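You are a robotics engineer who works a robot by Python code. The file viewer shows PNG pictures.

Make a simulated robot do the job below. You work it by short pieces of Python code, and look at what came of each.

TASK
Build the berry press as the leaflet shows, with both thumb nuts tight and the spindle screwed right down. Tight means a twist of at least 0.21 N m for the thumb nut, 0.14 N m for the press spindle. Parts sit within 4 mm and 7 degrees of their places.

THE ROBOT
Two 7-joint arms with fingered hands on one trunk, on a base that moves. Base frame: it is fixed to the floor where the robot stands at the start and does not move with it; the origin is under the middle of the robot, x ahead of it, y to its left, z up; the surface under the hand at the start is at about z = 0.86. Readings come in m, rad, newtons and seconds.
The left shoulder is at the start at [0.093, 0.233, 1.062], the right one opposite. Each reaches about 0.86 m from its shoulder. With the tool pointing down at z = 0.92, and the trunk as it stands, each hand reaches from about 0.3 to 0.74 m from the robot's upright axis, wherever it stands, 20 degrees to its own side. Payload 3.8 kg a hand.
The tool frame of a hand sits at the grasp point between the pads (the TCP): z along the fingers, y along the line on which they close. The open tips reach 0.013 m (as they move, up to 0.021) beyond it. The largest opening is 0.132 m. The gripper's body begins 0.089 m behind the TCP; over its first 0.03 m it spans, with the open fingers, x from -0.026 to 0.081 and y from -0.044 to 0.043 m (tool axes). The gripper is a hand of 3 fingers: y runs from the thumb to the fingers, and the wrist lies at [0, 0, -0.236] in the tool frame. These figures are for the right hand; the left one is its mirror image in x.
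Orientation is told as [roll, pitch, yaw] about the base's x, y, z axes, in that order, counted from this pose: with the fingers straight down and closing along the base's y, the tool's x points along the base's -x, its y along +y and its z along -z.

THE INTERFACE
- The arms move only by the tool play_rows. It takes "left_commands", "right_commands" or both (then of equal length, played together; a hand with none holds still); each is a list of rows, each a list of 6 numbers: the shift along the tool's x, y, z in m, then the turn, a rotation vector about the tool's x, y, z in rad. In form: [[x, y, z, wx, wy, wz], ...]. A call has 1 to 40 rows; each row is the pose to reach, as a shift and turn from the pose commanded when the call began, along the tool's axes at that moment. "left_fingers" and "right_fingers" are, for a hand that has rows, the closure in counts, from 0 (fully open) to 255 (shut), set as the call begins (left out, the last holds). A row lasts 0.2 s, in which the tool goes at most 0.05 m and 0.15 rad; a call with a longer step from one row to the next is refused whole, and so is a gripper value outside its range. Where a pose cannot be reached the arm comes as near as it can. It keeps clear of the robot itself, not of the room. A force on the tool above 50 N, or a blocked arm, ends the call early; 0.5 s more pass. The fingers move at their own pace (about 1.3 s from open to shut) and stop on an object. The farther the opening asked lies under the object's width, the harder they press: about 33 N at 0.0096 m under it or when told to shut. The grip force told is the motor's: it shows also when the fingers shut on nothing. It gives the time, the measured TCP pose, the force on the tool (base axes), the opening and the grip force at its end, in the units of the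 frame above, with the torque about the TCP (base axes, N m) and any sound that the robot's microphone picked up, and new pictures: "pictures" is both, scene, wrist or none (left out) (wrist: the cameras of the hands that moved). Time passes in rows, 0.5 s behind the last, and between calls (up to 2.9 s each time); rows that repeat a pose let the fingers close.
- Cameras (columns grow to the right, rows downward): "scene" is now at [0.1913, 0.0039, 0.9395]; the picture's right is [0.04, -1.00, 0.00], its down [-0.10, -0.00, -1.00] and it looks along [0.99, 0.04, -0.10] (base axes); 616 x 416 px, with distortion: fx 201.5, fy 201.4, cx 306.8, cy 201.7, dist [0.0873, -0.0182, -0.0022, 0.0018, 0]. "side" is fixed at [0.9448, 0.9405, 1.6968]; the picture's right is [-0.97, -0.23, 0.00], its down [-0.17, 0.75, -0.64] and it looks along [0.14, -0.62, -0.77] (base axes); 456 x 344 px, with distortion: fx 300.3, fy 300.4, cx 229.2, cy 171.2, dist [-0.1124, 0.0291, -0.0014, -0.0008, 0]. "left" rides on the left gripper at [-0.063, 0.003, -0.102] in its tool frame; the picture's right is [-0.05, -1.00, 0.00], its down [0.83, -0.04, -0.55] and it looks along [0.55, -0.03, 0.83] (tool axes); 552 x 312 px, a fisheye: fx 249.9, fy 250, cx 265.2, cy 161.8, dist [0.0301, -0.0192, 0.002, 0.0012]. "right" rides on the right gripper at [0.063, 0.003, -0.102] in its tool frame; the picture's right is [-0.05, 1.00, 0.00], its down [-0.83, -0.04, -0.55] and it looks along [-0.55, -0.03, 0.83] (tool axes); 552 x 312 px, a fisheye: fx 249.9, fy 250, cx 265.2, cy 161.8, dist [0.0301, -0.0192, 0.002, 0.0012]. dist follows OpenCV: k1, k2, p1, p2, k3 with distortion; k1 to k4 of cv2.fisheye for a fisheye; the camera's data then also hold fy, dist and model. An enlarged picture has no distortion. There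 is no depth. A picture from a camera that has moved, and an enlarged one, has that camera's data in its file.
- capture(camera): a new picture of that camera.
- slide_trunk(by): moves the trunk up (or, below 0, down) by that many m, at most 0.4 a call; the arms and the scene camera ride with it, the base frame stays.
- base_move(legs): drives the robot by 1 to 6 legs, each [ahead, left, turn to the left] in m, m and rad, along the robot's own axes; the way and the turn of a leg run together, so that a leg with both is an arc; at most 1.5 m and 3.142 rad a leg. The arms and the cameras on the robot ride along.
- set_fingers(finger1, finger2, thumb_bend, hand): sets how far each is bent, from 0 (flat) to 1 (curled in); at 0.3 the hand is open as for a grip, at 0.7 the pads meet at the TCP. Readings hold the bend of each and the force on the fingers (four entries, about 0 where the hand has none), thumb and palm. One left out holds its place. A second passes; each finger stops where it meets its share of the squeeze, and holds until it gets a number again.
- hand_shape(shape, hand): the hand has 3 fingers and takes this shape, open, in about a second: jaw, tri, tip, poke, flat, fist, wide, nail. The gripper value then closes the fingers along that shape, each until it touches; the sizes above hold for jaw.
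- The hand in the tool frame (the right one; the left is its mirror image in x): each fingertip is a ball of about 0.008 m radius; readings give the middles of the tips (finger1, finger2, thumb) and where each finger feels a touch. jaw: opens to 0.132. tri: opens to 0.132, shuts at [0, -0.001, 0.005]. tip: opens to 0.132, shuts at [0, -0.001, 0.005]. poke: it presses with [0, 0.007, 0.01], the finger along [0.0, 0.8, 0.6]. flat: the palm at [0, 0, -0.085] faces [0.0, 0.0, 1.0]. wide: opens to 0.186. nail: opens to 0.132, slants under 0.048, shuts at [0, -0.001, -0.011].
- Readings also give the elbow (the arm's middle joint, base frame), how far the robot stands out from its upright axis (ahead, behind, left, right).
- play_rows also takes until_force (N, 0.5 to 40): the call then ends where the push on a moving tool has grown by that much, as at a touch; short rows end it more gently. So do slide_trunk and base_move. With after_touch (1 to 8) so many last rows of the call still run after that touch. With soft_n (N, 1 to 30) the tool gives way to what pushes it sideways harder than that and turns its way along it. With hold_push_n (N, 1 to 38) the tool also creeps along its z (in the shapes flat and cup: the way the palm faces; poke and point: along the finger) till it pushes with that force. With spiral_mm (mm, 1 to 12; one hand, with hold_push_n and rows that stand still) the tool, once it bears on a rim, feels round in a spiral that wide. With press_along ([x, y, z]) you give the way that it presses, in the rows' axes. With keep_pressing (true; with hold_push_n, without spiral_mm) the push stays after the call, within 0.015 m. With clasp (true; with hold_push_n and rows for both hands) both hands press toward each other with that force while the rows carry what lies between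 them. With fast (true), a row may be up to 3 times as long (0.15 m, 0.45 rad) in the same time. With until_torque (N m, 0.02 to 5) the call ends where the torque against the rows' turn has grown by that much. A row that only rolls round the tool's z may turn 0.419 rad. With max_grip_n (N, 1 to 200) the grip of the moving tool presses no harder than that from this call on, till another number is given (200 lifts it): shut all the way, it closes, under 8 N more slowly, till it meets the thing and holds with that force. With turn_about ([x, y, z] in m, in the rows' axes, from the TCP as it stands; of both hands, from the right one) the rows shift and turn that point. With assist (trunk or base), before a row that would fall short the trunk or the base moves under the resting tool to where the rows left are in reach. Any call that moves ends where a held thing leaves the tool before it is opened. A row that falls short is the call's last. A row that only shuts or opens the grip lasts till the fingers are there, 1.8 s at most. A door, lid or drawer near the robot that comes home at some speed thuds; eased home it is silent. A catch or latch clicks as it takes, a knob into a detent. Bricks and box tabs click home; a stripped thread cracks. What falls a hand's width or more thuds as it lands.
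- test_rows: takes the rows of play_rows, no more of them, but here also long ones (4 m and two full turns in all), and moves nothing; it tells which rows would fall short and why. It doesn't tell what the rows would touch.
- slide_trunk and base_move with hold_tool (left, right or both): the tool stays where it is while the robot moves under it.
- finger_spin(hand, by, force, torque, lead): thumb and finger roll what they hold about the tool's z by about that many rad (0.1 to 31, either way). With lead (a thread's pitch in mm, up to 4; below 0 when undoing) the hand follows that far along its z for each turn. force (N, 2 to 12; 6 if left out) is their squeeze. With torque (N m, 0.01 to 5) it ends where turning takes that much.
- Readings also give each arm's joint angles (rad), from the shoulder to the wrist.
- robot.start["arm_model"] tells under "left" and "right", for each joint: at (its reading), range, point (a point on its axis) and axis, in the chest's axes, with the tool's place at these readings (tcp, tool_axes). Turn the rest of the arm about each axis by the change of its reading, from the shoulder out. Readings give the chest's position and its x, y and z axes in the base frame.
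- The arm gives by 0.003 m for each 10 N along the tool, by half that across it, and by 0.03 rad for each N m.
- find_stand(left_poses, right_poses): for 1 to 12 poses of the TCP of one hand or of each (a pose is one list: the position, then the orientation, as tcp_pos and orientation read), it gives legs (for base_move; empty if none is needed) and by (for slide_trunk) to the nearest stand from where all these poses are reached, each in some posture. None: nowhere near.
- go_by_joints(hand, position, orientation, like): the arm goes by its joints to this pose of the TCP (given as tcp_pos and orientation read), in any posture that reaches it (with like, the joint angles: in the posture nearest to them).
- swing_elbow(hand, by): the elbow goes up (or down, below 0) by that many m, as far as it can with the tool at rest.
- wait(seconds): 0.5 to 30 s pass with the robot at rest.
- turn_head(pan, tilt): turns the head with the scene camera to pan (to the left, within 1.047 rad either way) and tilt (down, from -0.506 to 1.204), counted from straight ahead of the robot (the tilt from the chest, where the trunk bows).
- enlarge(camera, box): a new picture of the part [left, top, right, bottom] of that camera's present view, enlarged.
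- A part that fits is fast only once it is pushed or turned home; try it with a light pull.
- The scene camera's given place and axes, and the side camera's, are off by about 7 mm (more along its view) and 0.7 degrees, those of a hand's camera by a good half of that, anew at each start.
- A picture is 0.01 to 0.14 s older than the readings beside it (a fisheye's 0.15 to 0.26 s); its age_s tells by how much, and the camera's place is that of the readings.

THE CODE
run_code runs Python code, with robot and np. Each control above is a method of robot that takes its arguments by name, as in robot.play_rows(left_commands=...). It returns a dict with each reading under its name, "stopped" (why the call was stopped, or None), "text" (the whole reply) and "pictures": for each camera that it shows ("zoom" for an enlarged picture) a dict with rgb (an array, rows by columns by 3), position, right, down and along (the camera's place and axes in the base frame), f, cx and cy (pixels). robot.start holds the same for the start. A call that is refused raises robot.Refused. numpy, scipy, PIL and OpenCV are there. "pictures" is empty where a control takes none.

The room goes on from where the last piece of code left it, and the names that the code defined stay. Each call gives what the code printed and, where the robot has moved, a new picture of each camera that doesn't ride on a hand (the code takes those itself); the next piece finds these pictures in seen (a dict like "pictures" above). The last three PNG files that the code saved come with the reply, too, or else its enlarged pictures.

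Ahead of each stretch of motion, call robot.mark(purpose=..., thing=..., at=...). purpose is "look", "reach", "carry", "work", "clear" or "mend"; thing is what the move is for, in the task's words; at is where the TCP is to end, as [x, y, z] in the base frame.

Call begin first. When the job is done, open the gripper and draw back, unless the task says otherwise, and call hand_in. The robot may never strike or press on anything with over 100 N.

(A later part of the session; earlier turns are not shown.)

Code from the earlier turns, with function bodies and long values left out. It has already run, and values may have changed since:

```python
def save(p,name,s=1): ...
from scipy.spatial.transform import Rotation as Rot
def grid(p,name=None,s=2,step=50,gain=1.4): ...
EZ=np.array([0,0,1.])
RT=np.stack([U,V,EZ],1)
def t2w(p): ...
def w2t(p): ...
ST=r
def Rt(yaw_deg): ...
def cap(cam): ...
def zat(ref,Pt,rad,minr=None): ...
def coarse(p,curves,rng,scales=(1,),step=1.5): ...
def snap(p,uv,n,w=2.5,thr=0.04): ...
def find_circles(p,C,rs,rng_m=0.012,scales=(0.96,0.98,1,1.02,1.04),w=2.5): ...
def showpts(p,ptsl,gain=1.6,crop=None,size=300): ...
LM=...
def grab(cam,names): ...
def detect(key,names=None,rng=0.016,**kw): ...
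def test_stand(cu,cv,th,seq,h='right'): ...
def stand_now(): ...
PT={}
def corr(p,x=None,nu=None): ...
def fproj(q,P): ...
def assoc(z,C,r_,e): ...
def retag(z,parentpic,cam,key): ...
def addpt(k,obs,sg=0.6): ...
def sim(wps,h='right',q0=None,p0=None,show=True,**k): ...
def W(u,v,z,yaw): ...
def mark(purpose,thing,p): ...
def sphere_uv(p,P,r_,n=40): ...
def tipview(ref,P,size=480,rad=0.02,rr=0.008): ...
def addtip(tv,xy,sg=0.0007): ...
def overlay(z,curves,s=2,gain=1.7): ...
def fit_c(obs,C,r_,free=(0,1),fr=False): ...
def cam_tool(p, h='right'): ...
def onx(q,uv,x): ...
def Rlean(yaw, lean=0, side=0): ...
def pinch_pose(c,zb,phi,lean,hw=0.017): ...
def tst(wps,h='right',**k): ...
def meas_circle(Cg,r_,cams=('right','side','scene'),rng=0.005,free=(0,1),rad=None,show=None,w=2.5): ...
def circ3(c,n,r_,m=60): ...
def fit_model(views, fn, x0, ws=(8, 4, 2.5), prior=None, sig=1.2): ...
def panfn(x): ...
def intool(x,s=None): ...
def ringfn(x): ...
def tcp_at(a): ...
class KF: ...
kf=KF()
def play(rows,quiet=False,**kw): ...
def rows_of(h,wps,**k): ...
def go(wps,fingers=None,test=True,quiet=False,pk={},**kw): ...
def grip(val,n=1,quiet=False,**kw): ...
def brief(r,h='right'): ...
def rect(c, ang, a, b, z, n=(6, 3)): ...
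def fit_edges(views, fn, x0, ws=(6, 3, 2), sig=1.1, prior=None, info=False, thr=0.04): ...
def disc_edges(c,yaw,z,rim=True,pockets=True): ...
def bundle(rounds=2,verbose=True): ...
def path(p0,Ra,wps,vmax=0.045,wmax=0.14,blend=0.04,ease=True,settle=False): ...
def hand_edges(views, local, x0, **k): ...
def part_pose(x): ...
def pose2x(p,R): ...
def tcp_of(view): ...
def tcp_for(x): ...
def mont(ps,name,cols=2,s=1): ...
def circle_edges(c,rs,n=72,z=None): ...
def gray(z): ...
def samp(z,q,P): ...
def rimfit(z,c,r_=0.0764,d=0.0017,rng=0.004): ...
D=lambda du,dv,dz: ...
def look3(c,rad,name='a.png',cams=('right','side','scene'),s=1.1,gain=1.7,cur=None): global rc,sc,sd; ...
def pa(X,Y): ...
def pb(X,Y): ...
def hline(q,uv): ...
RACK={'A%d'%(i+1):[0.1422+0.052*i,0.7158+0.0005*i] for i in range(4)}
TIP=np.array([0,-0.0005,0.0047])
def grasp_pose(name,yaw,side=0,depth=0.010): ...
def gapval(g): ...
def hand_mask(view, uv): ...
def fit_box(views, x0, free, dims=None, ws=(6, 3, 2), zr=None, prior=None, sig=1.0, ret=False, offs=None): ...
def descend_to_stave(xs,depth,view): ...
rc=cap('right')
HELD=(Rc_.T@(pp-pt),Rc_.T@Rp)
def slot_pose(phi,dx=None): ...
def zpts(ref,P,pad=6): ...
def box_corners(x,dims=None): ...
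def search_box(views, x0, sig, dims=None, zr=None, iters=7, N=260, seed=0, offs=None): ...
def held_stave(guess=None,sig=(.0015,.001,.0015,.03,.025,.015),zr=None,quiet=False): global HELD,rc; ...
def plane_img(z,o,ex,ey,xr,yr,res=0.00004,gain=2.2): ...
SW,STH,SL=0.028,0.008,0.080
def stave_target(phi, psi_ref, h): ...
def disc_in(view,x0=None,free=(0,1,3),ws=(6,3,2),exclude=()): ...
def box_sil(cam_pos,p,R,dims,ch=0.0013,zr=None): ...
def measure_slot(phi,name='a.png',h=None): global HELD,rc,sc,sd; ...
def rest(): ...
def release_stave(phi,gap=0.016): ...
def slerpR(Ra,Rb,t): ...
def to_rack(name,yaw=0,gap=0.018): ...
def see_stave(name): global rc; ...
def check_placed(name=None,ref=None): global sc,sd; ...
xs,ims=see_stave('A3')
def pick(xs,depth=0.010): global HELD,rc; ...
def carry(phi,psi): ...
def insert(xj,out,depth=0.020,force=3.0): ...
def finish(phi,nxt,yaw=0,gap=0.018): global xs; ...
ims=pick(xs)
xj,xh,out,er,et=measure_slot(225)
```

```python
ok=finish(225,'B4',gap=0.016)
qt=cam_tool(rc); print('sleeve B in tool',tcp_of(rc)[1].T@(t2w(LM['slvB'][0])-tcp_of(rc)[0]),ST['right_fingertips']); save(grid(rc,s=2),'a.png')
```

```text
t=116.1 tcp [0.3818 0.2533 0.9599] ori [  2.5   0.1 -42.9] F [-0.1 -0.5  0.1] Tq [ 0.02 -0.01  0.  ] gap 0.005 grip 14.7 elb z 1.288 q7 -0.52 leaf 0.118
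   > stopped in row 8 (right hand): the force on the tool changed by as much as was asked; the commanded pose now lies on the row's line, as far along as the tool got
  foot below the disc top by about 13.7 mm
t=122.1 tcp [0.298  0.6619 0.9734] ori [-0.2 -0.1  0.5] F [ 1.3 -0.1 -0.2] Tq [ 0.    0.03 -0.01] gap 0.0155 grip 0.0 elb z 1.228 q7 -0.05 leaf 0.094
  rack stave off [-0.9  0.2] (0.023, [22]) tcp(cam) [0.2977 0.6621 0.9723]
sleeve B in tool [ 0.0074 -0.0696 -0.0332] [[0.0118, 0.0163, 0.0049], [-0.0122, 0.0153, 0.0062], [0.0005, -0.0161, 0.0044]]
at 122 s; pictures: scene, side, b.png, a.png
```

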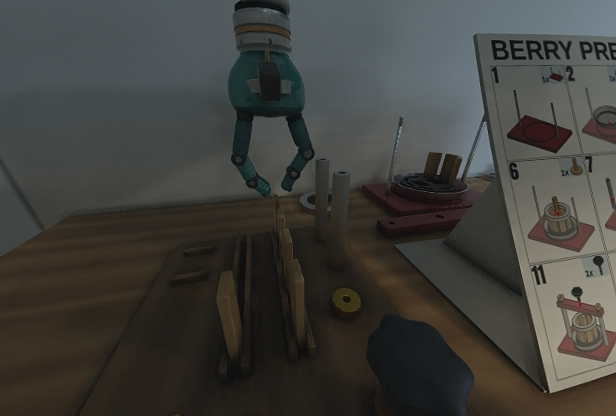

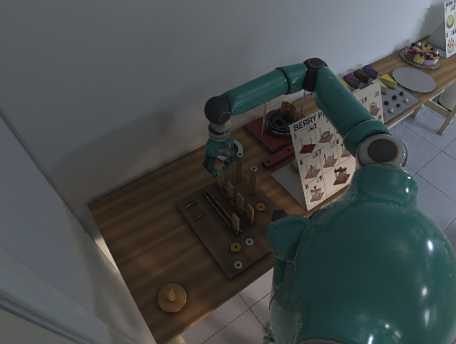

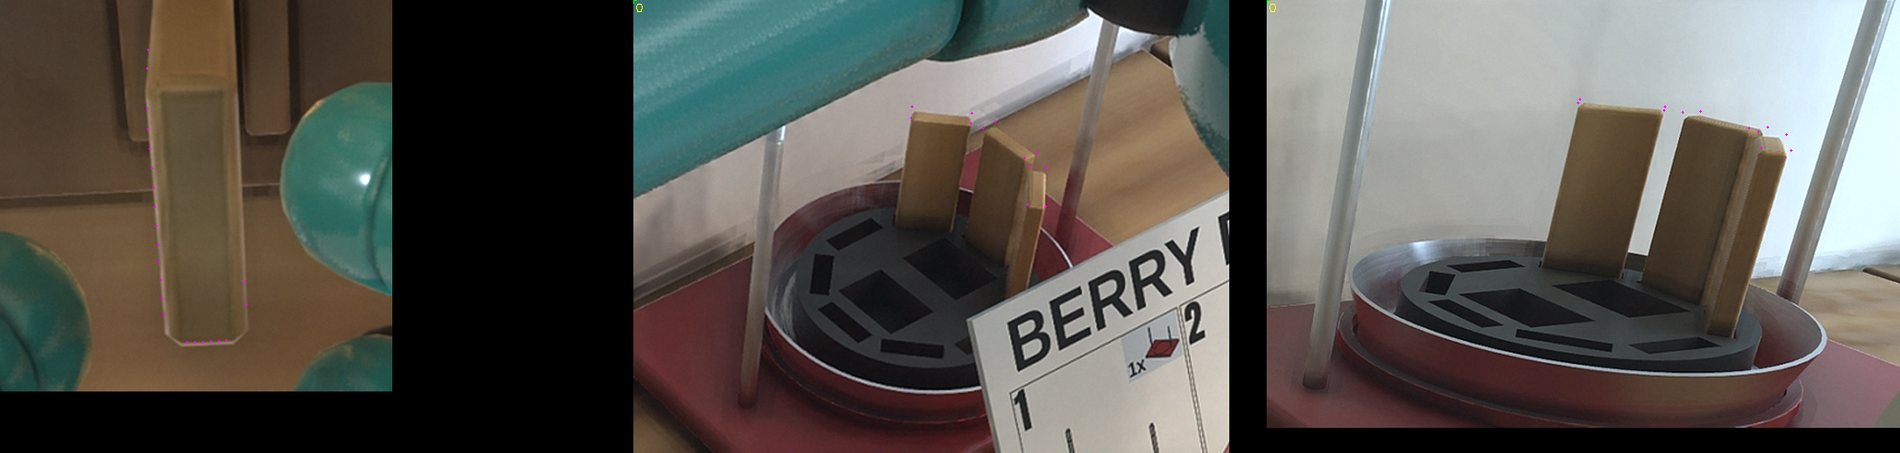

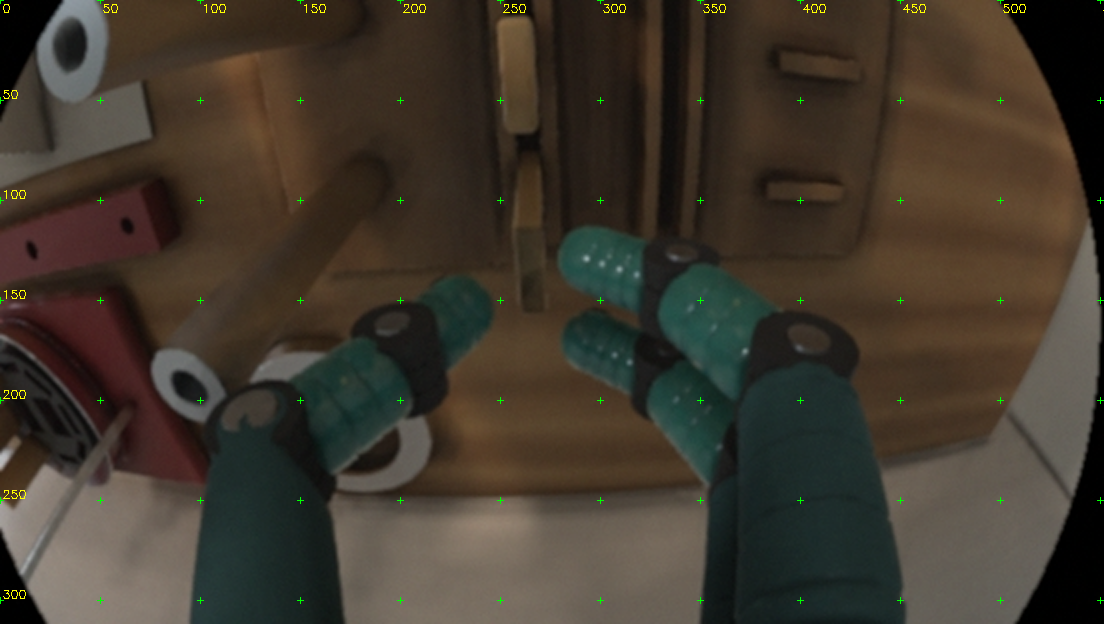

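```python
ims=pick(xs); carry(0,-90); xj,xh,out,er,et=measure_slot(0)
```

```text
grip: stop None gap 0.0052 N 14.4 tips [[0.0123, 0.0092, 0.0046], [-0.0119, 0.0091, 0.0052], [0.0004, -0.0107, 0.0034]] ff [6.3, 6.6, 0.1, 0.0, 12.7, 0.0] bend [0.7, 0.7, 0.68] F [ 0.9  0.2 -1. ]
stave top [0.2985 0.662  0.9497] yaw,tilts deg [-0.7 -0.5  0.3] (0.028, [53]) in tool [ 0.0007 -0.0015 -0.0064] bottom [0.2981 0.6614 0.8697]
t=129.1 tcp [0.4612 0.2831 0.9794] ori [  0.5  -0.4 -88.4] F [0.4 1.4 0.1] Tq [-0.01 -0.06  0.  ] gap 0.0052 grip 15.0 elb z 1.256 q7 0.26 leaf 0.121
  hand: foot-slot radial -0.5 tang -1.1 height 5.6 mm; yaw -0.2; lean radial 1.6 tang 0.1
  ray+0.8: foot-slot radial -0.6 tang -1.4 height 4.9 mm; yaw -0.2; lean radial 1.6 tang 0.1
  joint: foot-slot radial -0.5 tang -1.5 height 4.9 mm; yaw 0.6; lean radial 1.7 tang -0.5
  disc: hand [-0.8  0.8  0.2 -0.5] (0.067, 137) scene [ 0.1 -0. ] (0.105, 122) side [-0.3  0. ] (0.153, 117) (0.118, [28, 39, 39])
at 129 s; pictures: scene, side, a.png
```

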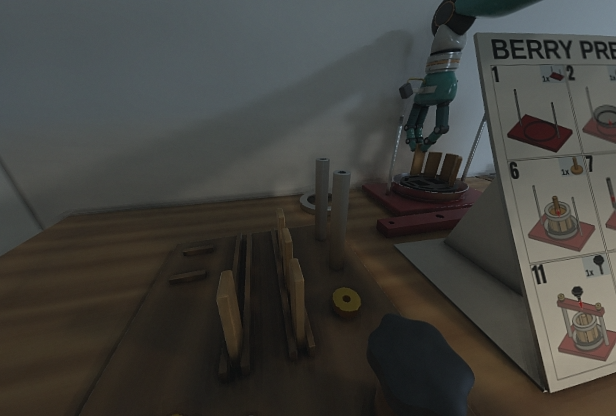

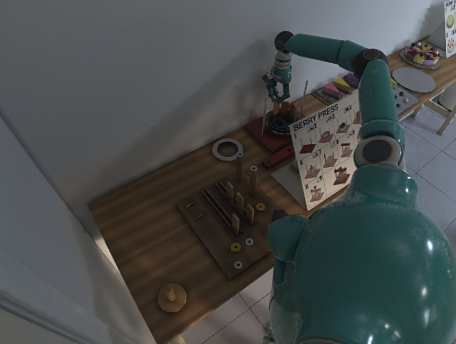

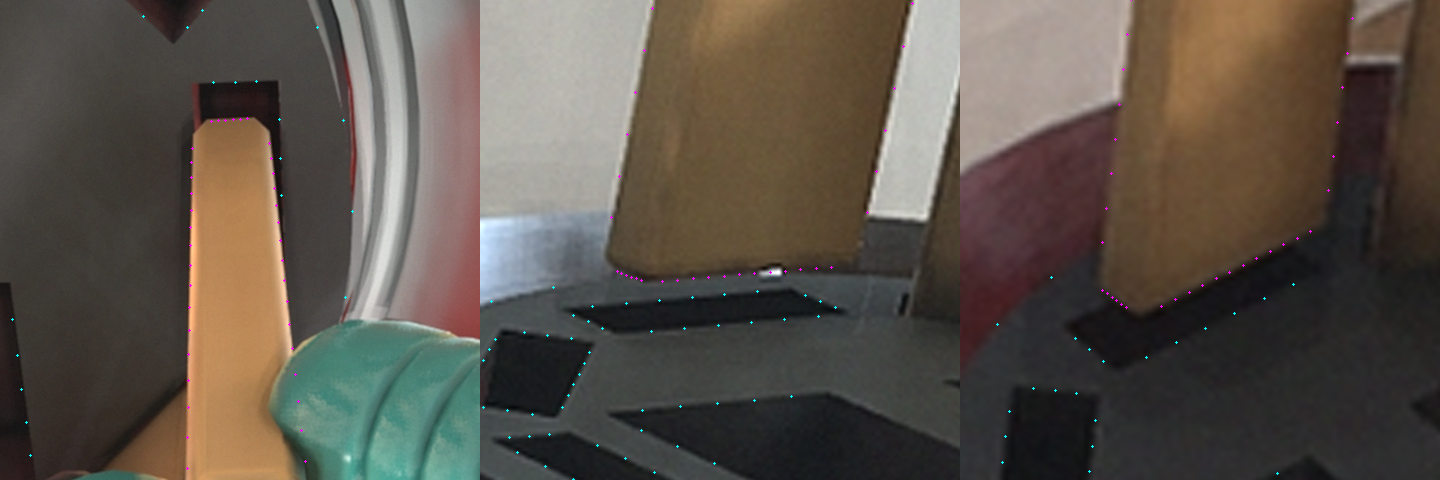

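```python
ok=finish(0,'B3',gap=0.016)
if ok and np.abs(xs[:2]-RACK['B3']).max()<0.003:
    ims=pick(xs); carry(45,-45); xj,xh,out,er,et=measure_slot(45)
```

```text
t=131.3 tcp [0.4608 0.2852 0.9614] ori [  1.7  -0.4 -88.5] F [ 0.5 -0.1 -0.2] Tq [ 0.01 -0.03  0.  ] gap 0.0053 grip 14.9 elb z 1.250 q7 0.28 leaf 0.114
   > stopped in row 7 (right hand): the force on the tool changed by as much as was asked; the commanded pose now lies on the row's line, as far along as the tool got
  foot below the disc top by about 15.2 mm
   KF reset [ 0.0007 -0.0005  0.0052  0.0007 -0.0007  0.002 ]
t=137.8 tcp [0.2463 0.6616 0.9717] ori [0.1 0.1 0.4] F [ 0.6  0.4 -0.4] Tq [0.02 0.01 0.01] gap 0.016 grip 0.0 elb z 1.225 q7 0.11 leaf 0.094
  rack stave off [ 0.8 -0.4] (0.02, [22]) tcp(cam) [0.247  0.6618 0.9721]
grip: stop None gap 0.0043 N 15.1 tips [[0.0119, 0.0089, 0.0043], [-0.0128, 0.0097, 0.0048], [-0.0004, -0.0111, 0.0039]] ff [6.5, 6.5, 0.0, 0.0, 12.7, 0.0] bend [0.7, 0.69, 0.68] F [-0.5  0.3 -0.1]
stave top [0.2467 0.6614 0.9507] yaw,tilts deg [ 0.5 -0.1  0.4] (0.03, [39]) in tool [ 0.0001 -0.0013 -0.0066] bottom [0.2462 0.6612 0.8707]
t=144.3 tcp [0.4455 0.3181 0.9842] ori [  0.1  -0.1 -44.8] F [-1.3  0.   1. ] Tq [ 0.03 -0.02  0.  ] gap 0.0043 grip 15.0 elb z 1.257 q7 -0.37 leaf 0.122
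  hand: foot-slot radial -2.8 tang 1.1 height 9.8 mm; yaw -0.2; lean radial 2.0 tang 0.1
  ray+1.4: foot-slot radial -2.9 tang 0.6 height 8.5 mm; yaw -0.2; lean radial 2.0 tang 0.1
  joint: foot-slot radial -2.9 tang 1.0 height 9.8 mm; yaw -0.2; lean radial 2.0 tang 0.0
  disc: hand [-0.4 -0.  -1.1 -1.4] (0.069, 109) scene [ 0.2 -0.1] (0.099, 81) side [-0.3 -0. ] (0.011, 98) (0.091, [28, 36, 40])
at 144 s; pictures: scene, side, b.png, a.png
```

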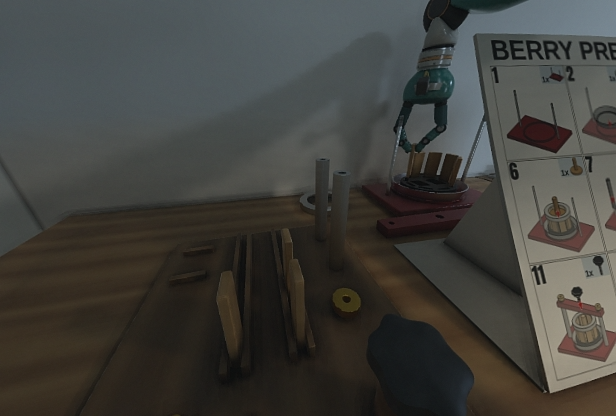

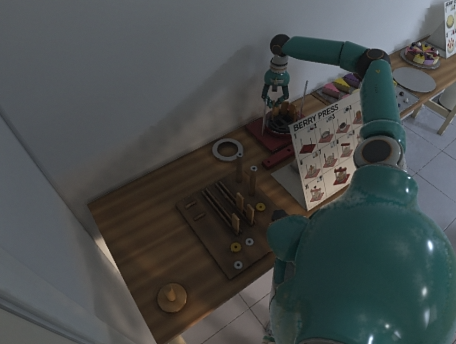

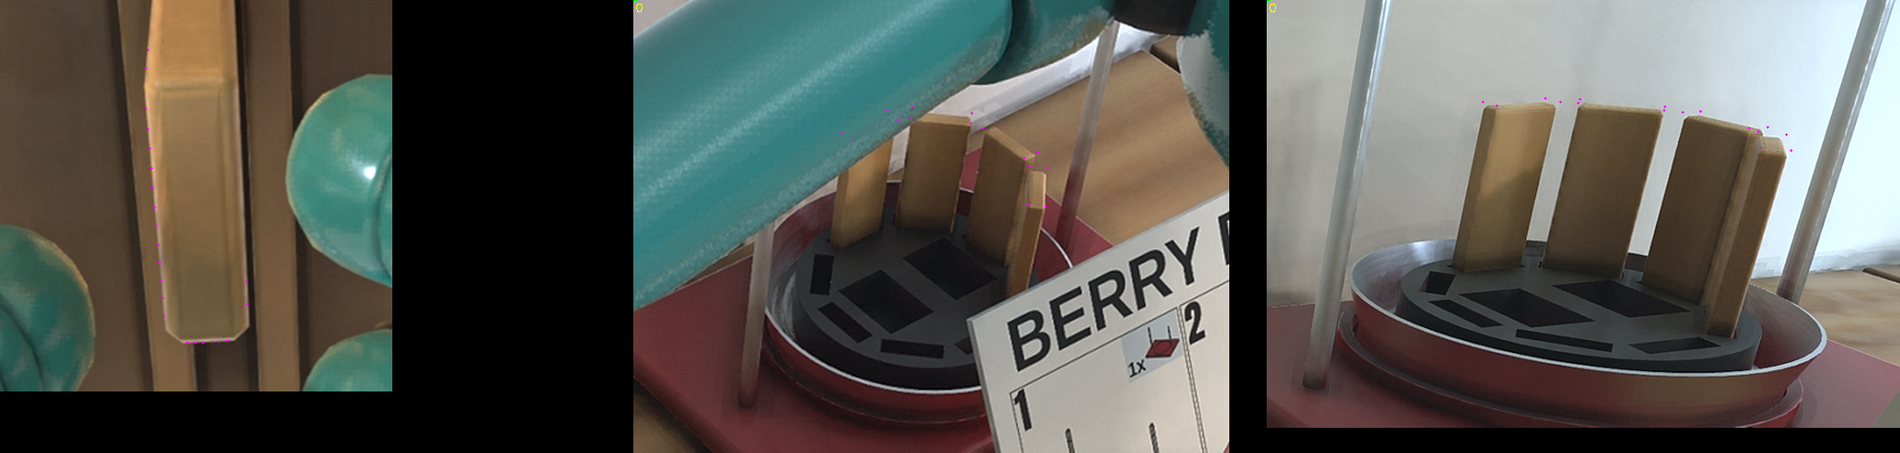

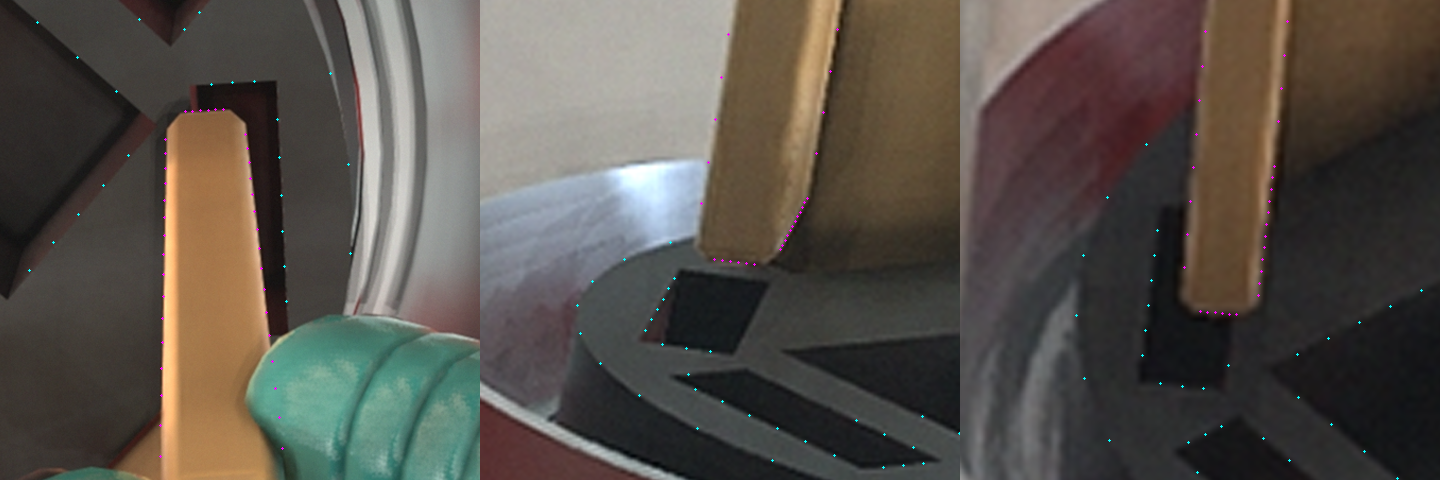

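```python
def prelean():
    global HELD
    Rr_=Rot.from_rotvec([np.radians(1.7),0,0]).as_matrix(); HELD=(TIP+Rr_@(HELD[0]-TIP),Rr_@HELD[1]); print('  expected stave axis in tool',HELD[1][:,2])
ok=finish(45,'B2',gap=0.016)
if ok and np.abs(xs[:2]-RACK['B2']).max()<0.003:
    ims=pick(xs); prelean(); carry(90,0); xj,xh,out,er,et=measure_slot(90)
    pt,Rc_=tcp_of(rc); print('rod L in tool',Rc_.T@(t2w([0.4151,0.3866,w2t(pt)[2]+0.042])-pt))
```

```text
t=146.6 tcp [0.4478 0.3198 0.963 ] ori [  1.6  -0.2 -44.8] F [-0.1 -0.8 -0.5] Tq [0.06 0.02 0.  ] gap 0.0038 grip 14.3 elb z 1.254 q7 -0.38 leaf 0.113
   > stopped in row 8 (right hand): the force on the tool changed by as much as was asked; the commanded pose now lies on the row's line, as far along as the tool got
  foot below the disc top by about 11.0 mm
t=153.0 tcp [0.1963 0.664  0.9714] ori [-0.1 -0.2  0.5] F [-0.3  0.7  1.1] Tq [-0.06  0.   -0.03] gap 0.015 grip 0.0 elb z 1.222 q7 0.29 leaf 0.091
  rack stave off [-0.6 -0.8] (0.022, [22]) tcp(cam) [0.1952 0.662  0.9711]
grip: stop None gap 0.004 N 15.4 tips [[0.0113, 0.0093, 0.0049], [-0.0125, 0.009, 0.005], [-0.0002, -0.0113, 0.0038]] ff [6.3, 7.1, 0.0, 0.0, 13.3, 0.0] bend [0.69, 0.7, 0.68] F [-0.4  0.  -0.1]
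stave top [0.1935 0.6605 0.951 ] yaw,tilts deg [-0.7  0.5  0.2] (0.032, [39]) in tool [-0.0005 -0.0018 -0.0054] bottom [0.1932 0.6613 0.871 ]
  expected stave axis in tool [-0.0066  0.0207 -0.9998]
t=159.2 tcp [0.4128 0.3315 0.986 ] ori [ 1.1 -0.4  1.5] F [-0.8  0.3  0.5] Tq [ 0.02 -0.01  0.  ] gap 0.0045 grip 14.8 elb z 1.270 q7 -1.09 leaf 0.127
  hand: foot-slot radial -0.4 tang -0.2 height 9.5 mm; yaw -0.3; lean radial 1.5 tang 0.2
  ray+0.2: foot-slot radial -0.4 tang -0.2 height 9.3 mm; yaw -0.3; lean radial 1.5 tang 0.2
  joint: foot-slot radial -0.4 tang -0.2 height 9.4 mm; yaw -0.4; lean radial 1.4 tang -0.2
  disc: hand [-0.8 -0.4 -2.1 -2.7] (0.071, 98) scene [ 0.2 -0.2] (0.095, 66) side [-0.4 -0. ] (0.119, 69) (0.078, [28, 40, 38])
rod L in tool [-0.0044  0.055  -0.0408]
at 159 s; pictures: scene, side, b.png, a.png
```

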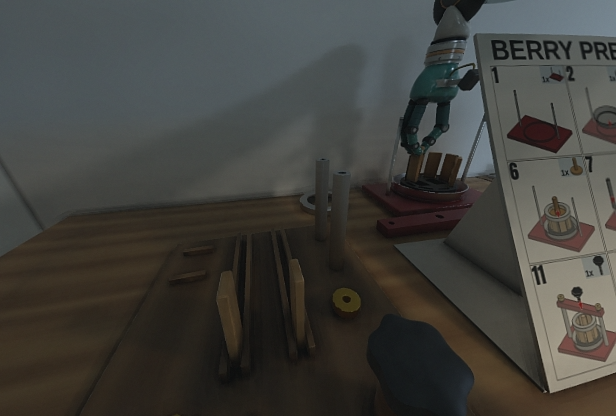

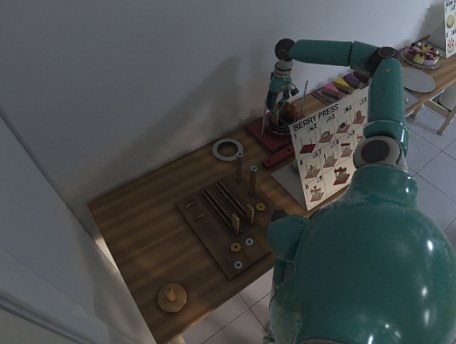

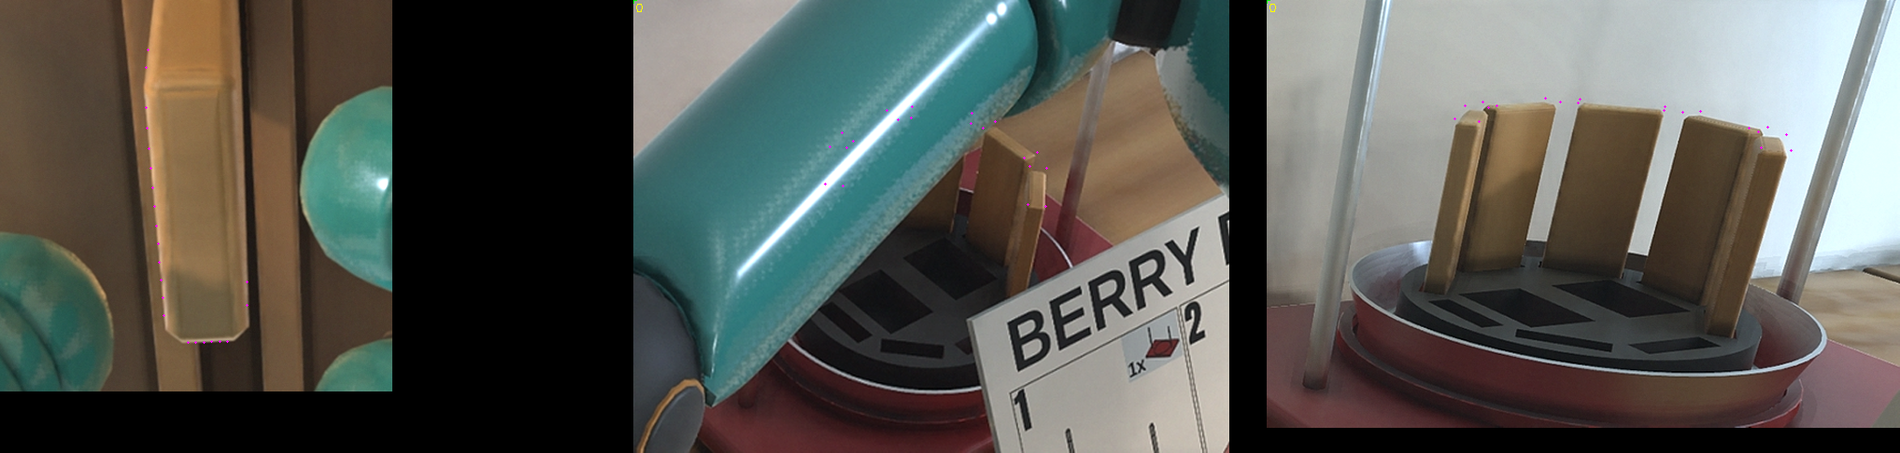

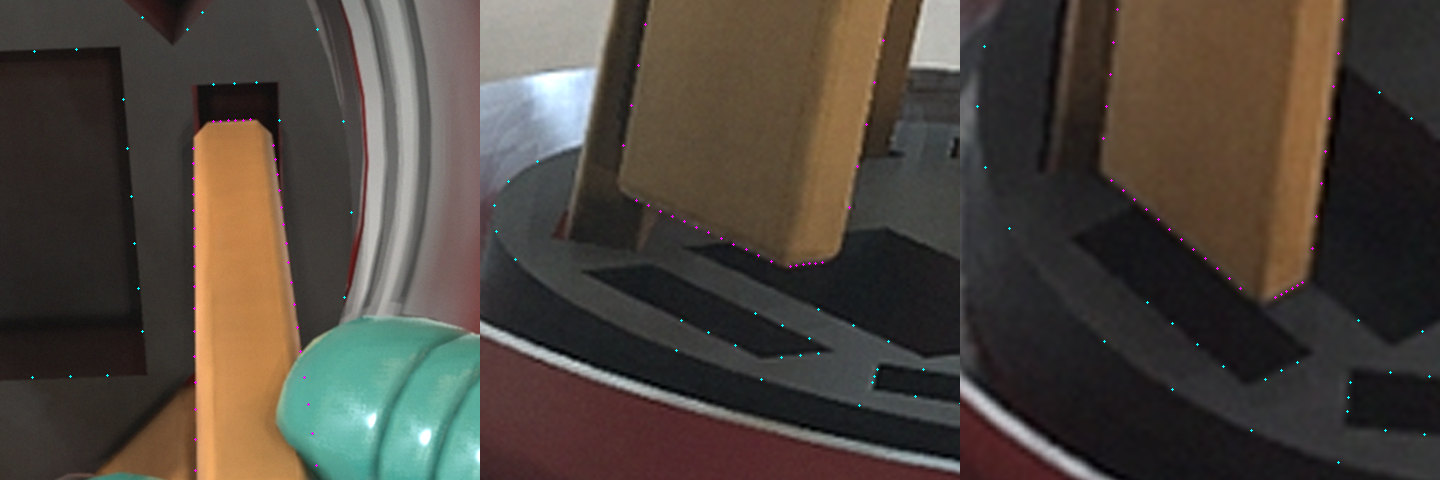

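```python
r,sunk=insert(xj,out)
if sunk>0.010:
    release_stave(90,0.014)
    for nm in ('B1','A1'):
        Pg,Rg=grasp_pose(nm,0); print(nm,tst([(kf.p+[0,0,0.13],Rg),(Pg+[0,0,0.12],Rg),(Pg,Rg)]))
else: measure_slot(90)
```

```text
t=161.5 tcp [0.412  0.3311 0.9641] ori [ 2.3 -0.3  1.6] F [-0.5  0.5  0.1] Tq [-0.05  0.03  0.01] gap 0.0045 grip 14.9 elb z 1.263 q7 -1.11 leaf 0.117
   > stopped in row 8 (right hand): the force on the tool changed by as much as was asked; the commanded pose now lies on the row's line, as far along as the tool got
  foot below the disc top by about 11.0 mm
B1 every row is in reach
A1 every row is in reach
at 163 s; pictures: scene, side
```

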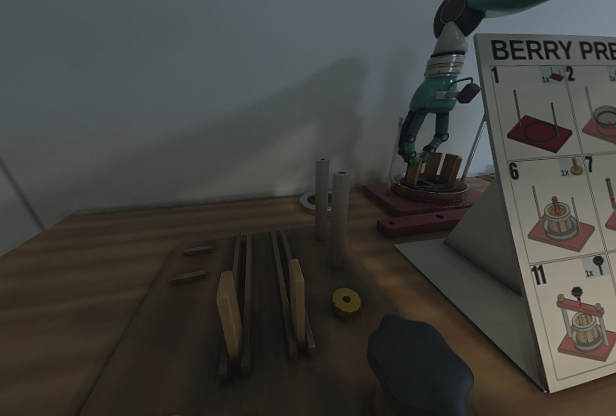

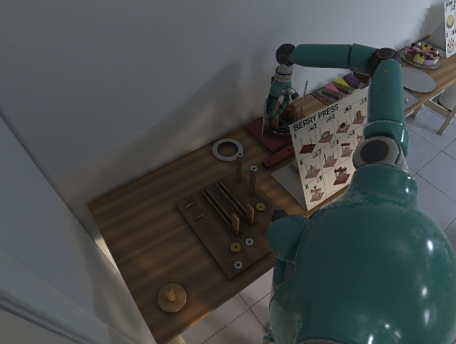

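```python
def to_rack(name,yaw=0,gap=0.016):
    Pg,Rg=grasp_pose(name,yaw,0,0.010); mark('reach','stave',w2t(Pg)); p0,Ra=kf.p.copy(),kf.R.copy(); t0=w2t(p0)
    wps=[(t2w([t0[0],t0[1],1.095]),Ra),(t2w([0.325,0.56,1.095]),slerpR(Ra,Rg,0.65)),(t2w([*w2t(Pg)[:2],1.055]),Rg),(Pg+[0,0,0.028],Rg)]
    r=go(wps,fingers=gapval(gap),pk=dict(blend=0.035),quiet=True)
    if r['stopped']: brief(r); raise RuntimeError('stopped')
    r=rest(); brief(r)
to_rack('B1',gap=0.0145); xs,ims=see_stave('B1'); mont(ims+check_placed(),'b.png',3)
if np.abs(xs[:2]-RACK['B1']).max()<0.003:
    ims=pick(xs); prelean(); carry(180,90); xj,xh,out,er,et=measure_slot(180)
```

```text
t=167.7 tcp [0.1416 0.6589 0.974 ] ori [ 0.2 -0.1  0.8] F [-0.  -0.4 -0.2] Tq [-0.01  0.02 -0.01] gap 0.0139 grip 0.0 elb z 1.224 q7 0.49 leaf 0.091
  rack stave off [ 0.5 -0.5] (0.071, [34]) tcp(cam) [0.1415 0.6586 0.973 ]
grip: stop None gap 0.0039 N 15.6 tips [[0.0125, 0.0096, 0.0049], [-0.0122, 0.0089, 0.0042], [-0.0009, -0.0098, 0.0034]] ff [6.8, 6.8, 0.0, 0.0, 13.3, 0.1] bend [0.69, 0.69, 0.69] F [-0.4  0.3 -0.7]
stave top [0.1421 0.6622 0.9506] yaw,tilts deg [ 0.8 -0.9  0.2] (0.023, [51]) in tool [ 0.0016 -0.0005 -0.0069] bottom [0.1418 0.6609 0.8706]
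  expected stave axis in tool [-0.0047  0.0479 -0.9988]
t=174.6 tcp [0.3673 0.2865 0.9824] ori [ 3.  -0.3 90. ] F [0.8 0.9 0.2] Tq [ 0.03 -0.03  0.  ] gap 0.0048 grip 14.9 elb z 1.288 q7 -2.72 leaf 0.130
  hand: foot-slot radial 2.0 tang -1.4 height 7.0 mm; yaw -0.2; lean radial -0.5 tang 0.5
  ray-1.2: foot-slot radial 2.0 tang -1.0 height 8.2 mm; yaw -0.2; lean radial -0.5 tang 0.5
  joint: foot-slot radial 2.2 tang -1.0 height 8.0 mm; yaw 0.4; lean radial -0.7 tang 0.6
  disc: hand [ 1.  -1.2  1.6 -3. ] (0.099, 43) scene [ 0.2 -0.2] (0.088, 54) side [-0.3 -0.1] (0.133, 55) (0.088, [28, 40, 23])
at 175 s; pictures: scene, side, b.png, a.png
```

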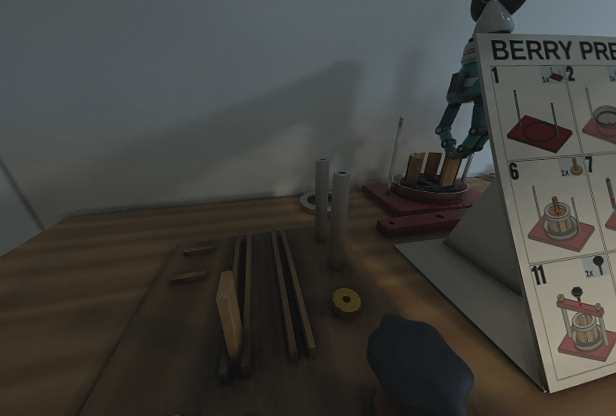

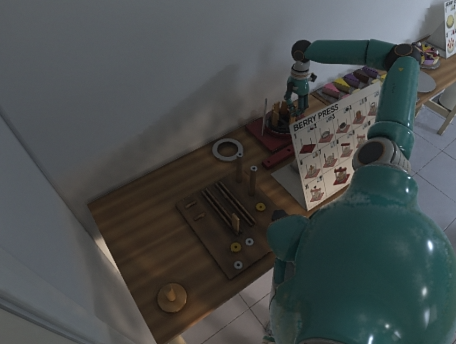

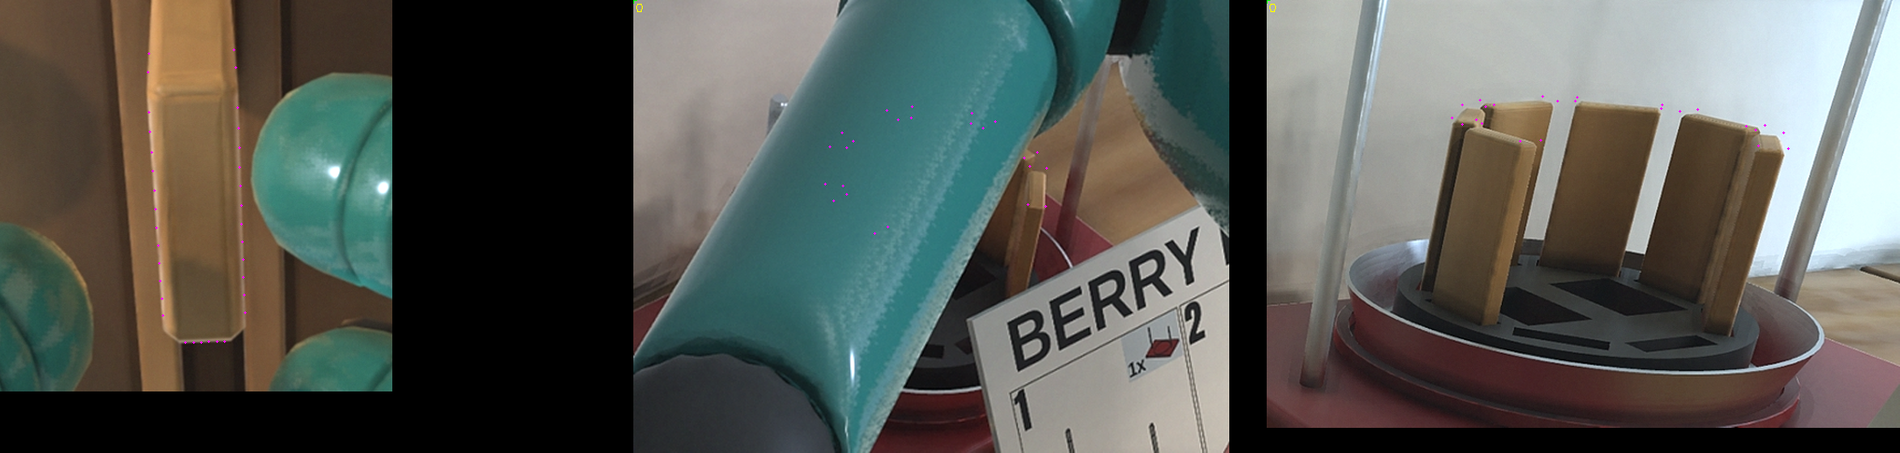

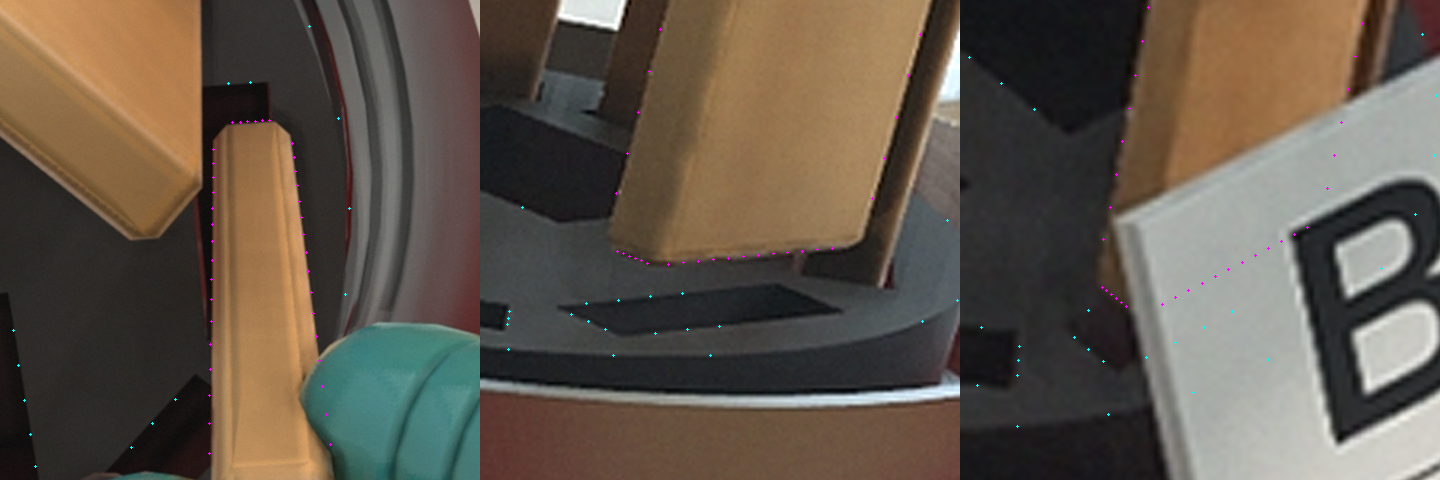

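```python
ok=finish(180,'A1',gap=0.016)
if ok and np.abs(xs[:2]-RACK['A1']).max()<0.003:
    ims=pick(xs); prelean(); carry(135,45); xj,xh,out,er,et=measure_slot(135)
```

```text
t=176.9 tcp [0.3695 0.2848 0.963 ] ori [ 3.  -0.3 90. ] F [0.3 1.1 1. ] Tq [ 0.01 -0.04 -0.01] gap 0.0056 grip 15.0 elb z 1.285 q7 -2.72 leaf 0.118
   > stopped in row 8 (right hand): the force on the tool changed by as much as was asked; the commanded pose now lies on the row's line, as far along as the tool got
  foot below the disc top by about 10.9 mm
t=183.6 tcp [0.1431 0.717  0.9738] ori [ 0.1 -0.2  0.5] F [-0.1 -0.1  0.5] Tq [ 0.01 -0.   -0.02] gap 0.0161 grip 0.1 elb z 1.194 q7 0.53 leaf 0.068
  rack stave off [ 0.  -1.1] (0.023, [21]) tcp(cam) [0.1411 0.7156 0.9739]
grip: stop None gap 0.0054 N 14.7 tips [[0.0123, 0.0101, 0.0055], [-0.0122, 0.0107, 0.0051], [0.0001, -0.0103, 0.0043]] ff [6.7, 7.2, 0.0, 0.0, 13.5, 0.1] bend [0.69, 0.69, 0.69] F [-0.3  0.6 -0.7]
stave top [0.1416 0.7159 0.9505] yaw,tilts deg [-0.4 -0.4  0.6] (0.024, [43]) in tool [ 0.0017 -0.     -0.0078] bottom [0.1409 0.7153 0.8705]
  expected stave axis in tool [-0.0131  0.0422 -0.999 ]
t=190.6 tcp [0.3813 0.318  0.9815] ori [ 2.6 -0.7 46.4] F [-0.4 -0.2 -0.9] Tq [-0.03  0.02 -0.02] gap 0.0046 grip 14.5 elb z 1.278 q7 -1.89 leaf 0.125
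  hand: foot-slot radial 1.9 tang -1.1 height 4.7 mm; yaw 0.9; lean radial -0.4 tang 0.8
  ray-1.0: foot-slot radial 1.8 tang -0.7 height 5.7 mm; yaw 0.9; lean radial -0.4 tang 0.8
  joint: foot-slot radial 2.3 tang -0.8 height 6.0 mm; yaw 2.7; lean radial -0.6 tang 0.4
  disc: hand [ 0.  -2.2  0.1 -0.6] (0.068, 50) scene [-0.1  0. ] (0.094, 34) side [-0.4 -0.1] (0.128, 21) (0.117, [25, 40, 40])
at 191 s; pictures: scene, side, b.png, a.png
```

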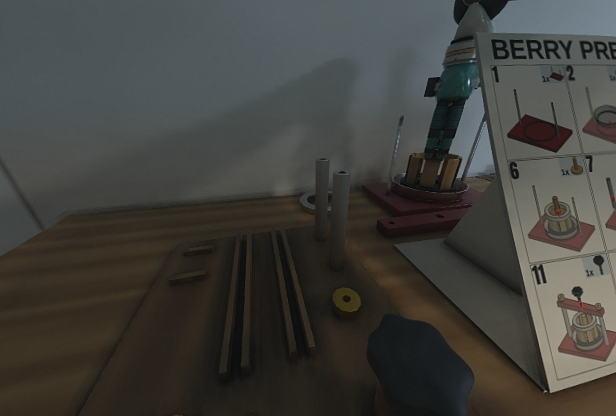

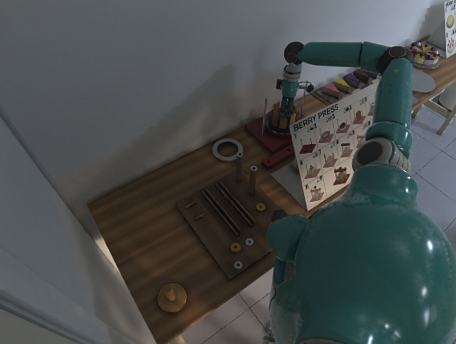

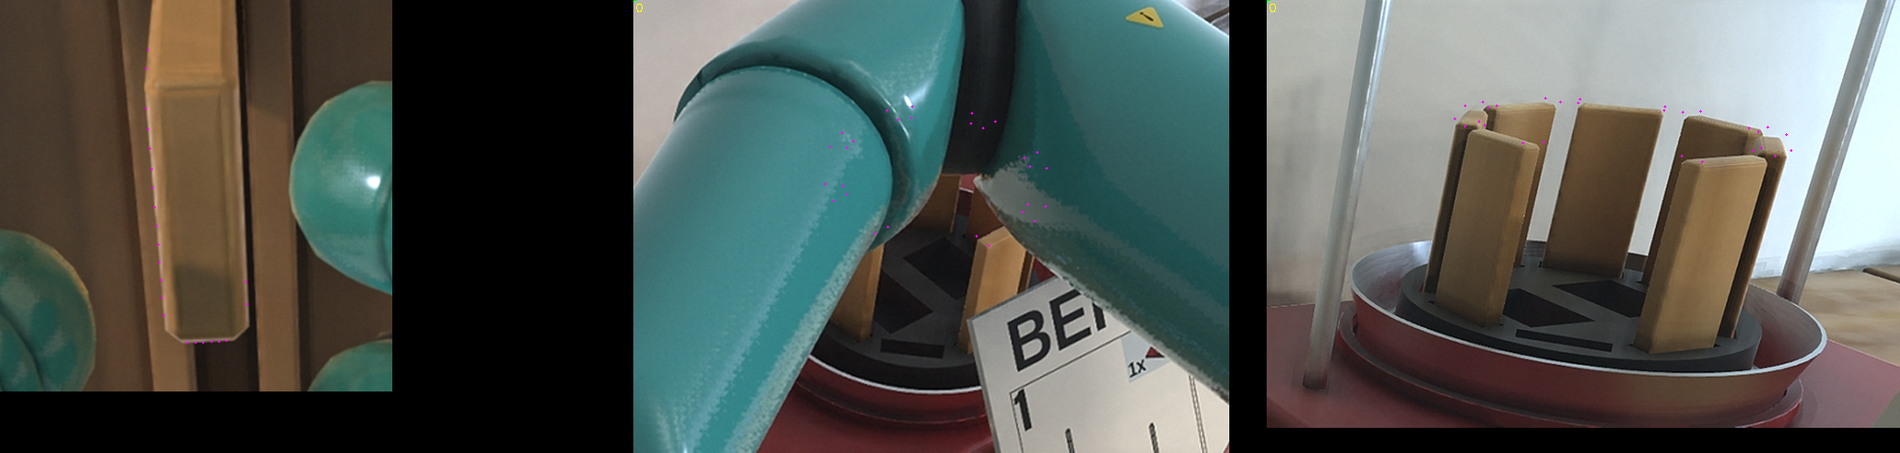

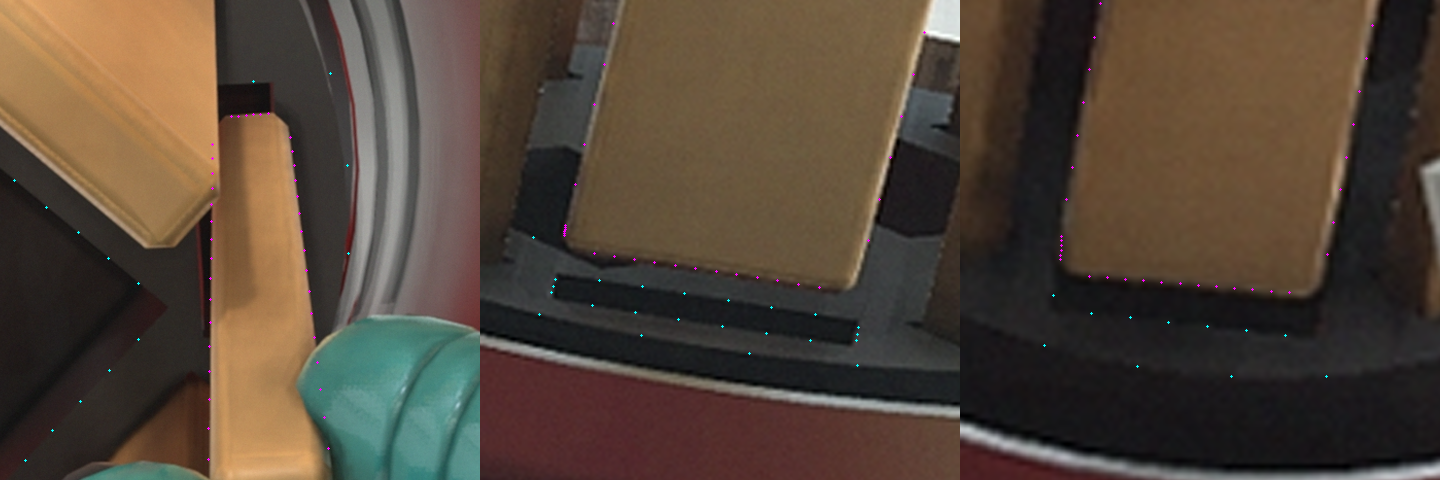

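```python
r,sunk=insert(xj,out)
if sunk>0.009:
    release_stave(135)
    hc=LM['hoop'][0]; mark('reach','hoop',[hc[0],hc[1],0.8755]); t0=w2t(kf.p)
    r=go([(t2w([t0[0],t0[1],1.0]),kf.R)],quiet=True,pk=dict(vmax=0.03))
    wps=[(t2w([t0[0],t0[1],1.095]),Rt(40)),W(0.41,0.46,1.10,15),W(hc[0],hc[1],1.04,0),W(hc[0],hc[1],0.91,0)]
    q=sim(wps); sim([W(hc[0],hc[1],0.875,0)],q0=q)
else: measure_slot(135)
sd=cap('side'); sc=cap('scene'); print(rimfit(zat(sc,[0.413,0.286,0.905],0.075),[0.413,0.285,0.905]))
zl=zat(sd,PT['lf_TL'],0.03); zl2=zat(sc,PT['lf_TL'],0.02)
mont([overlay(zl,[t2w([PT['lf_TL']])],0.9),overlay(zl2,[t2w([PT['lf_TL']])],0.75)]+check_placed()[1:],'a.png',3)
```

```text
t=193.0 tcp [0.3819 0.3173 0.9622] ori [ 2.5 -0.7 45. ] F [-0.4  0.4  0.2] Tq [-0.03  0.    0.01] gap 0.0048 grip 15.2 elb z 1.270 q7 -1.87 leaf 0.115
   > stopped in row 8 (right hand): the force on the tool changed by as much as was asked; the commanded pose now lies on the row's line, as far along as the tool got
  foot below the disc top by about 13.1 mm
sim: min clear 0.034 end clear 0.034 maxerr 0.0001 elbow z 1.159 [ 1.09  1.21 -0.94  1.46  1.47 -1.54 -0.63]
sim: min clear 0.019 end clear 0.019 maxerr 0.0000 elbow z 1.143 [ 1.04  1.18 -0.96  1.44  1.44 -1.48 -0.64]
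(array([0.4136, 0.2855]), np.float64(0.784))
at 195 s; pictures: scene, side, a.png
```

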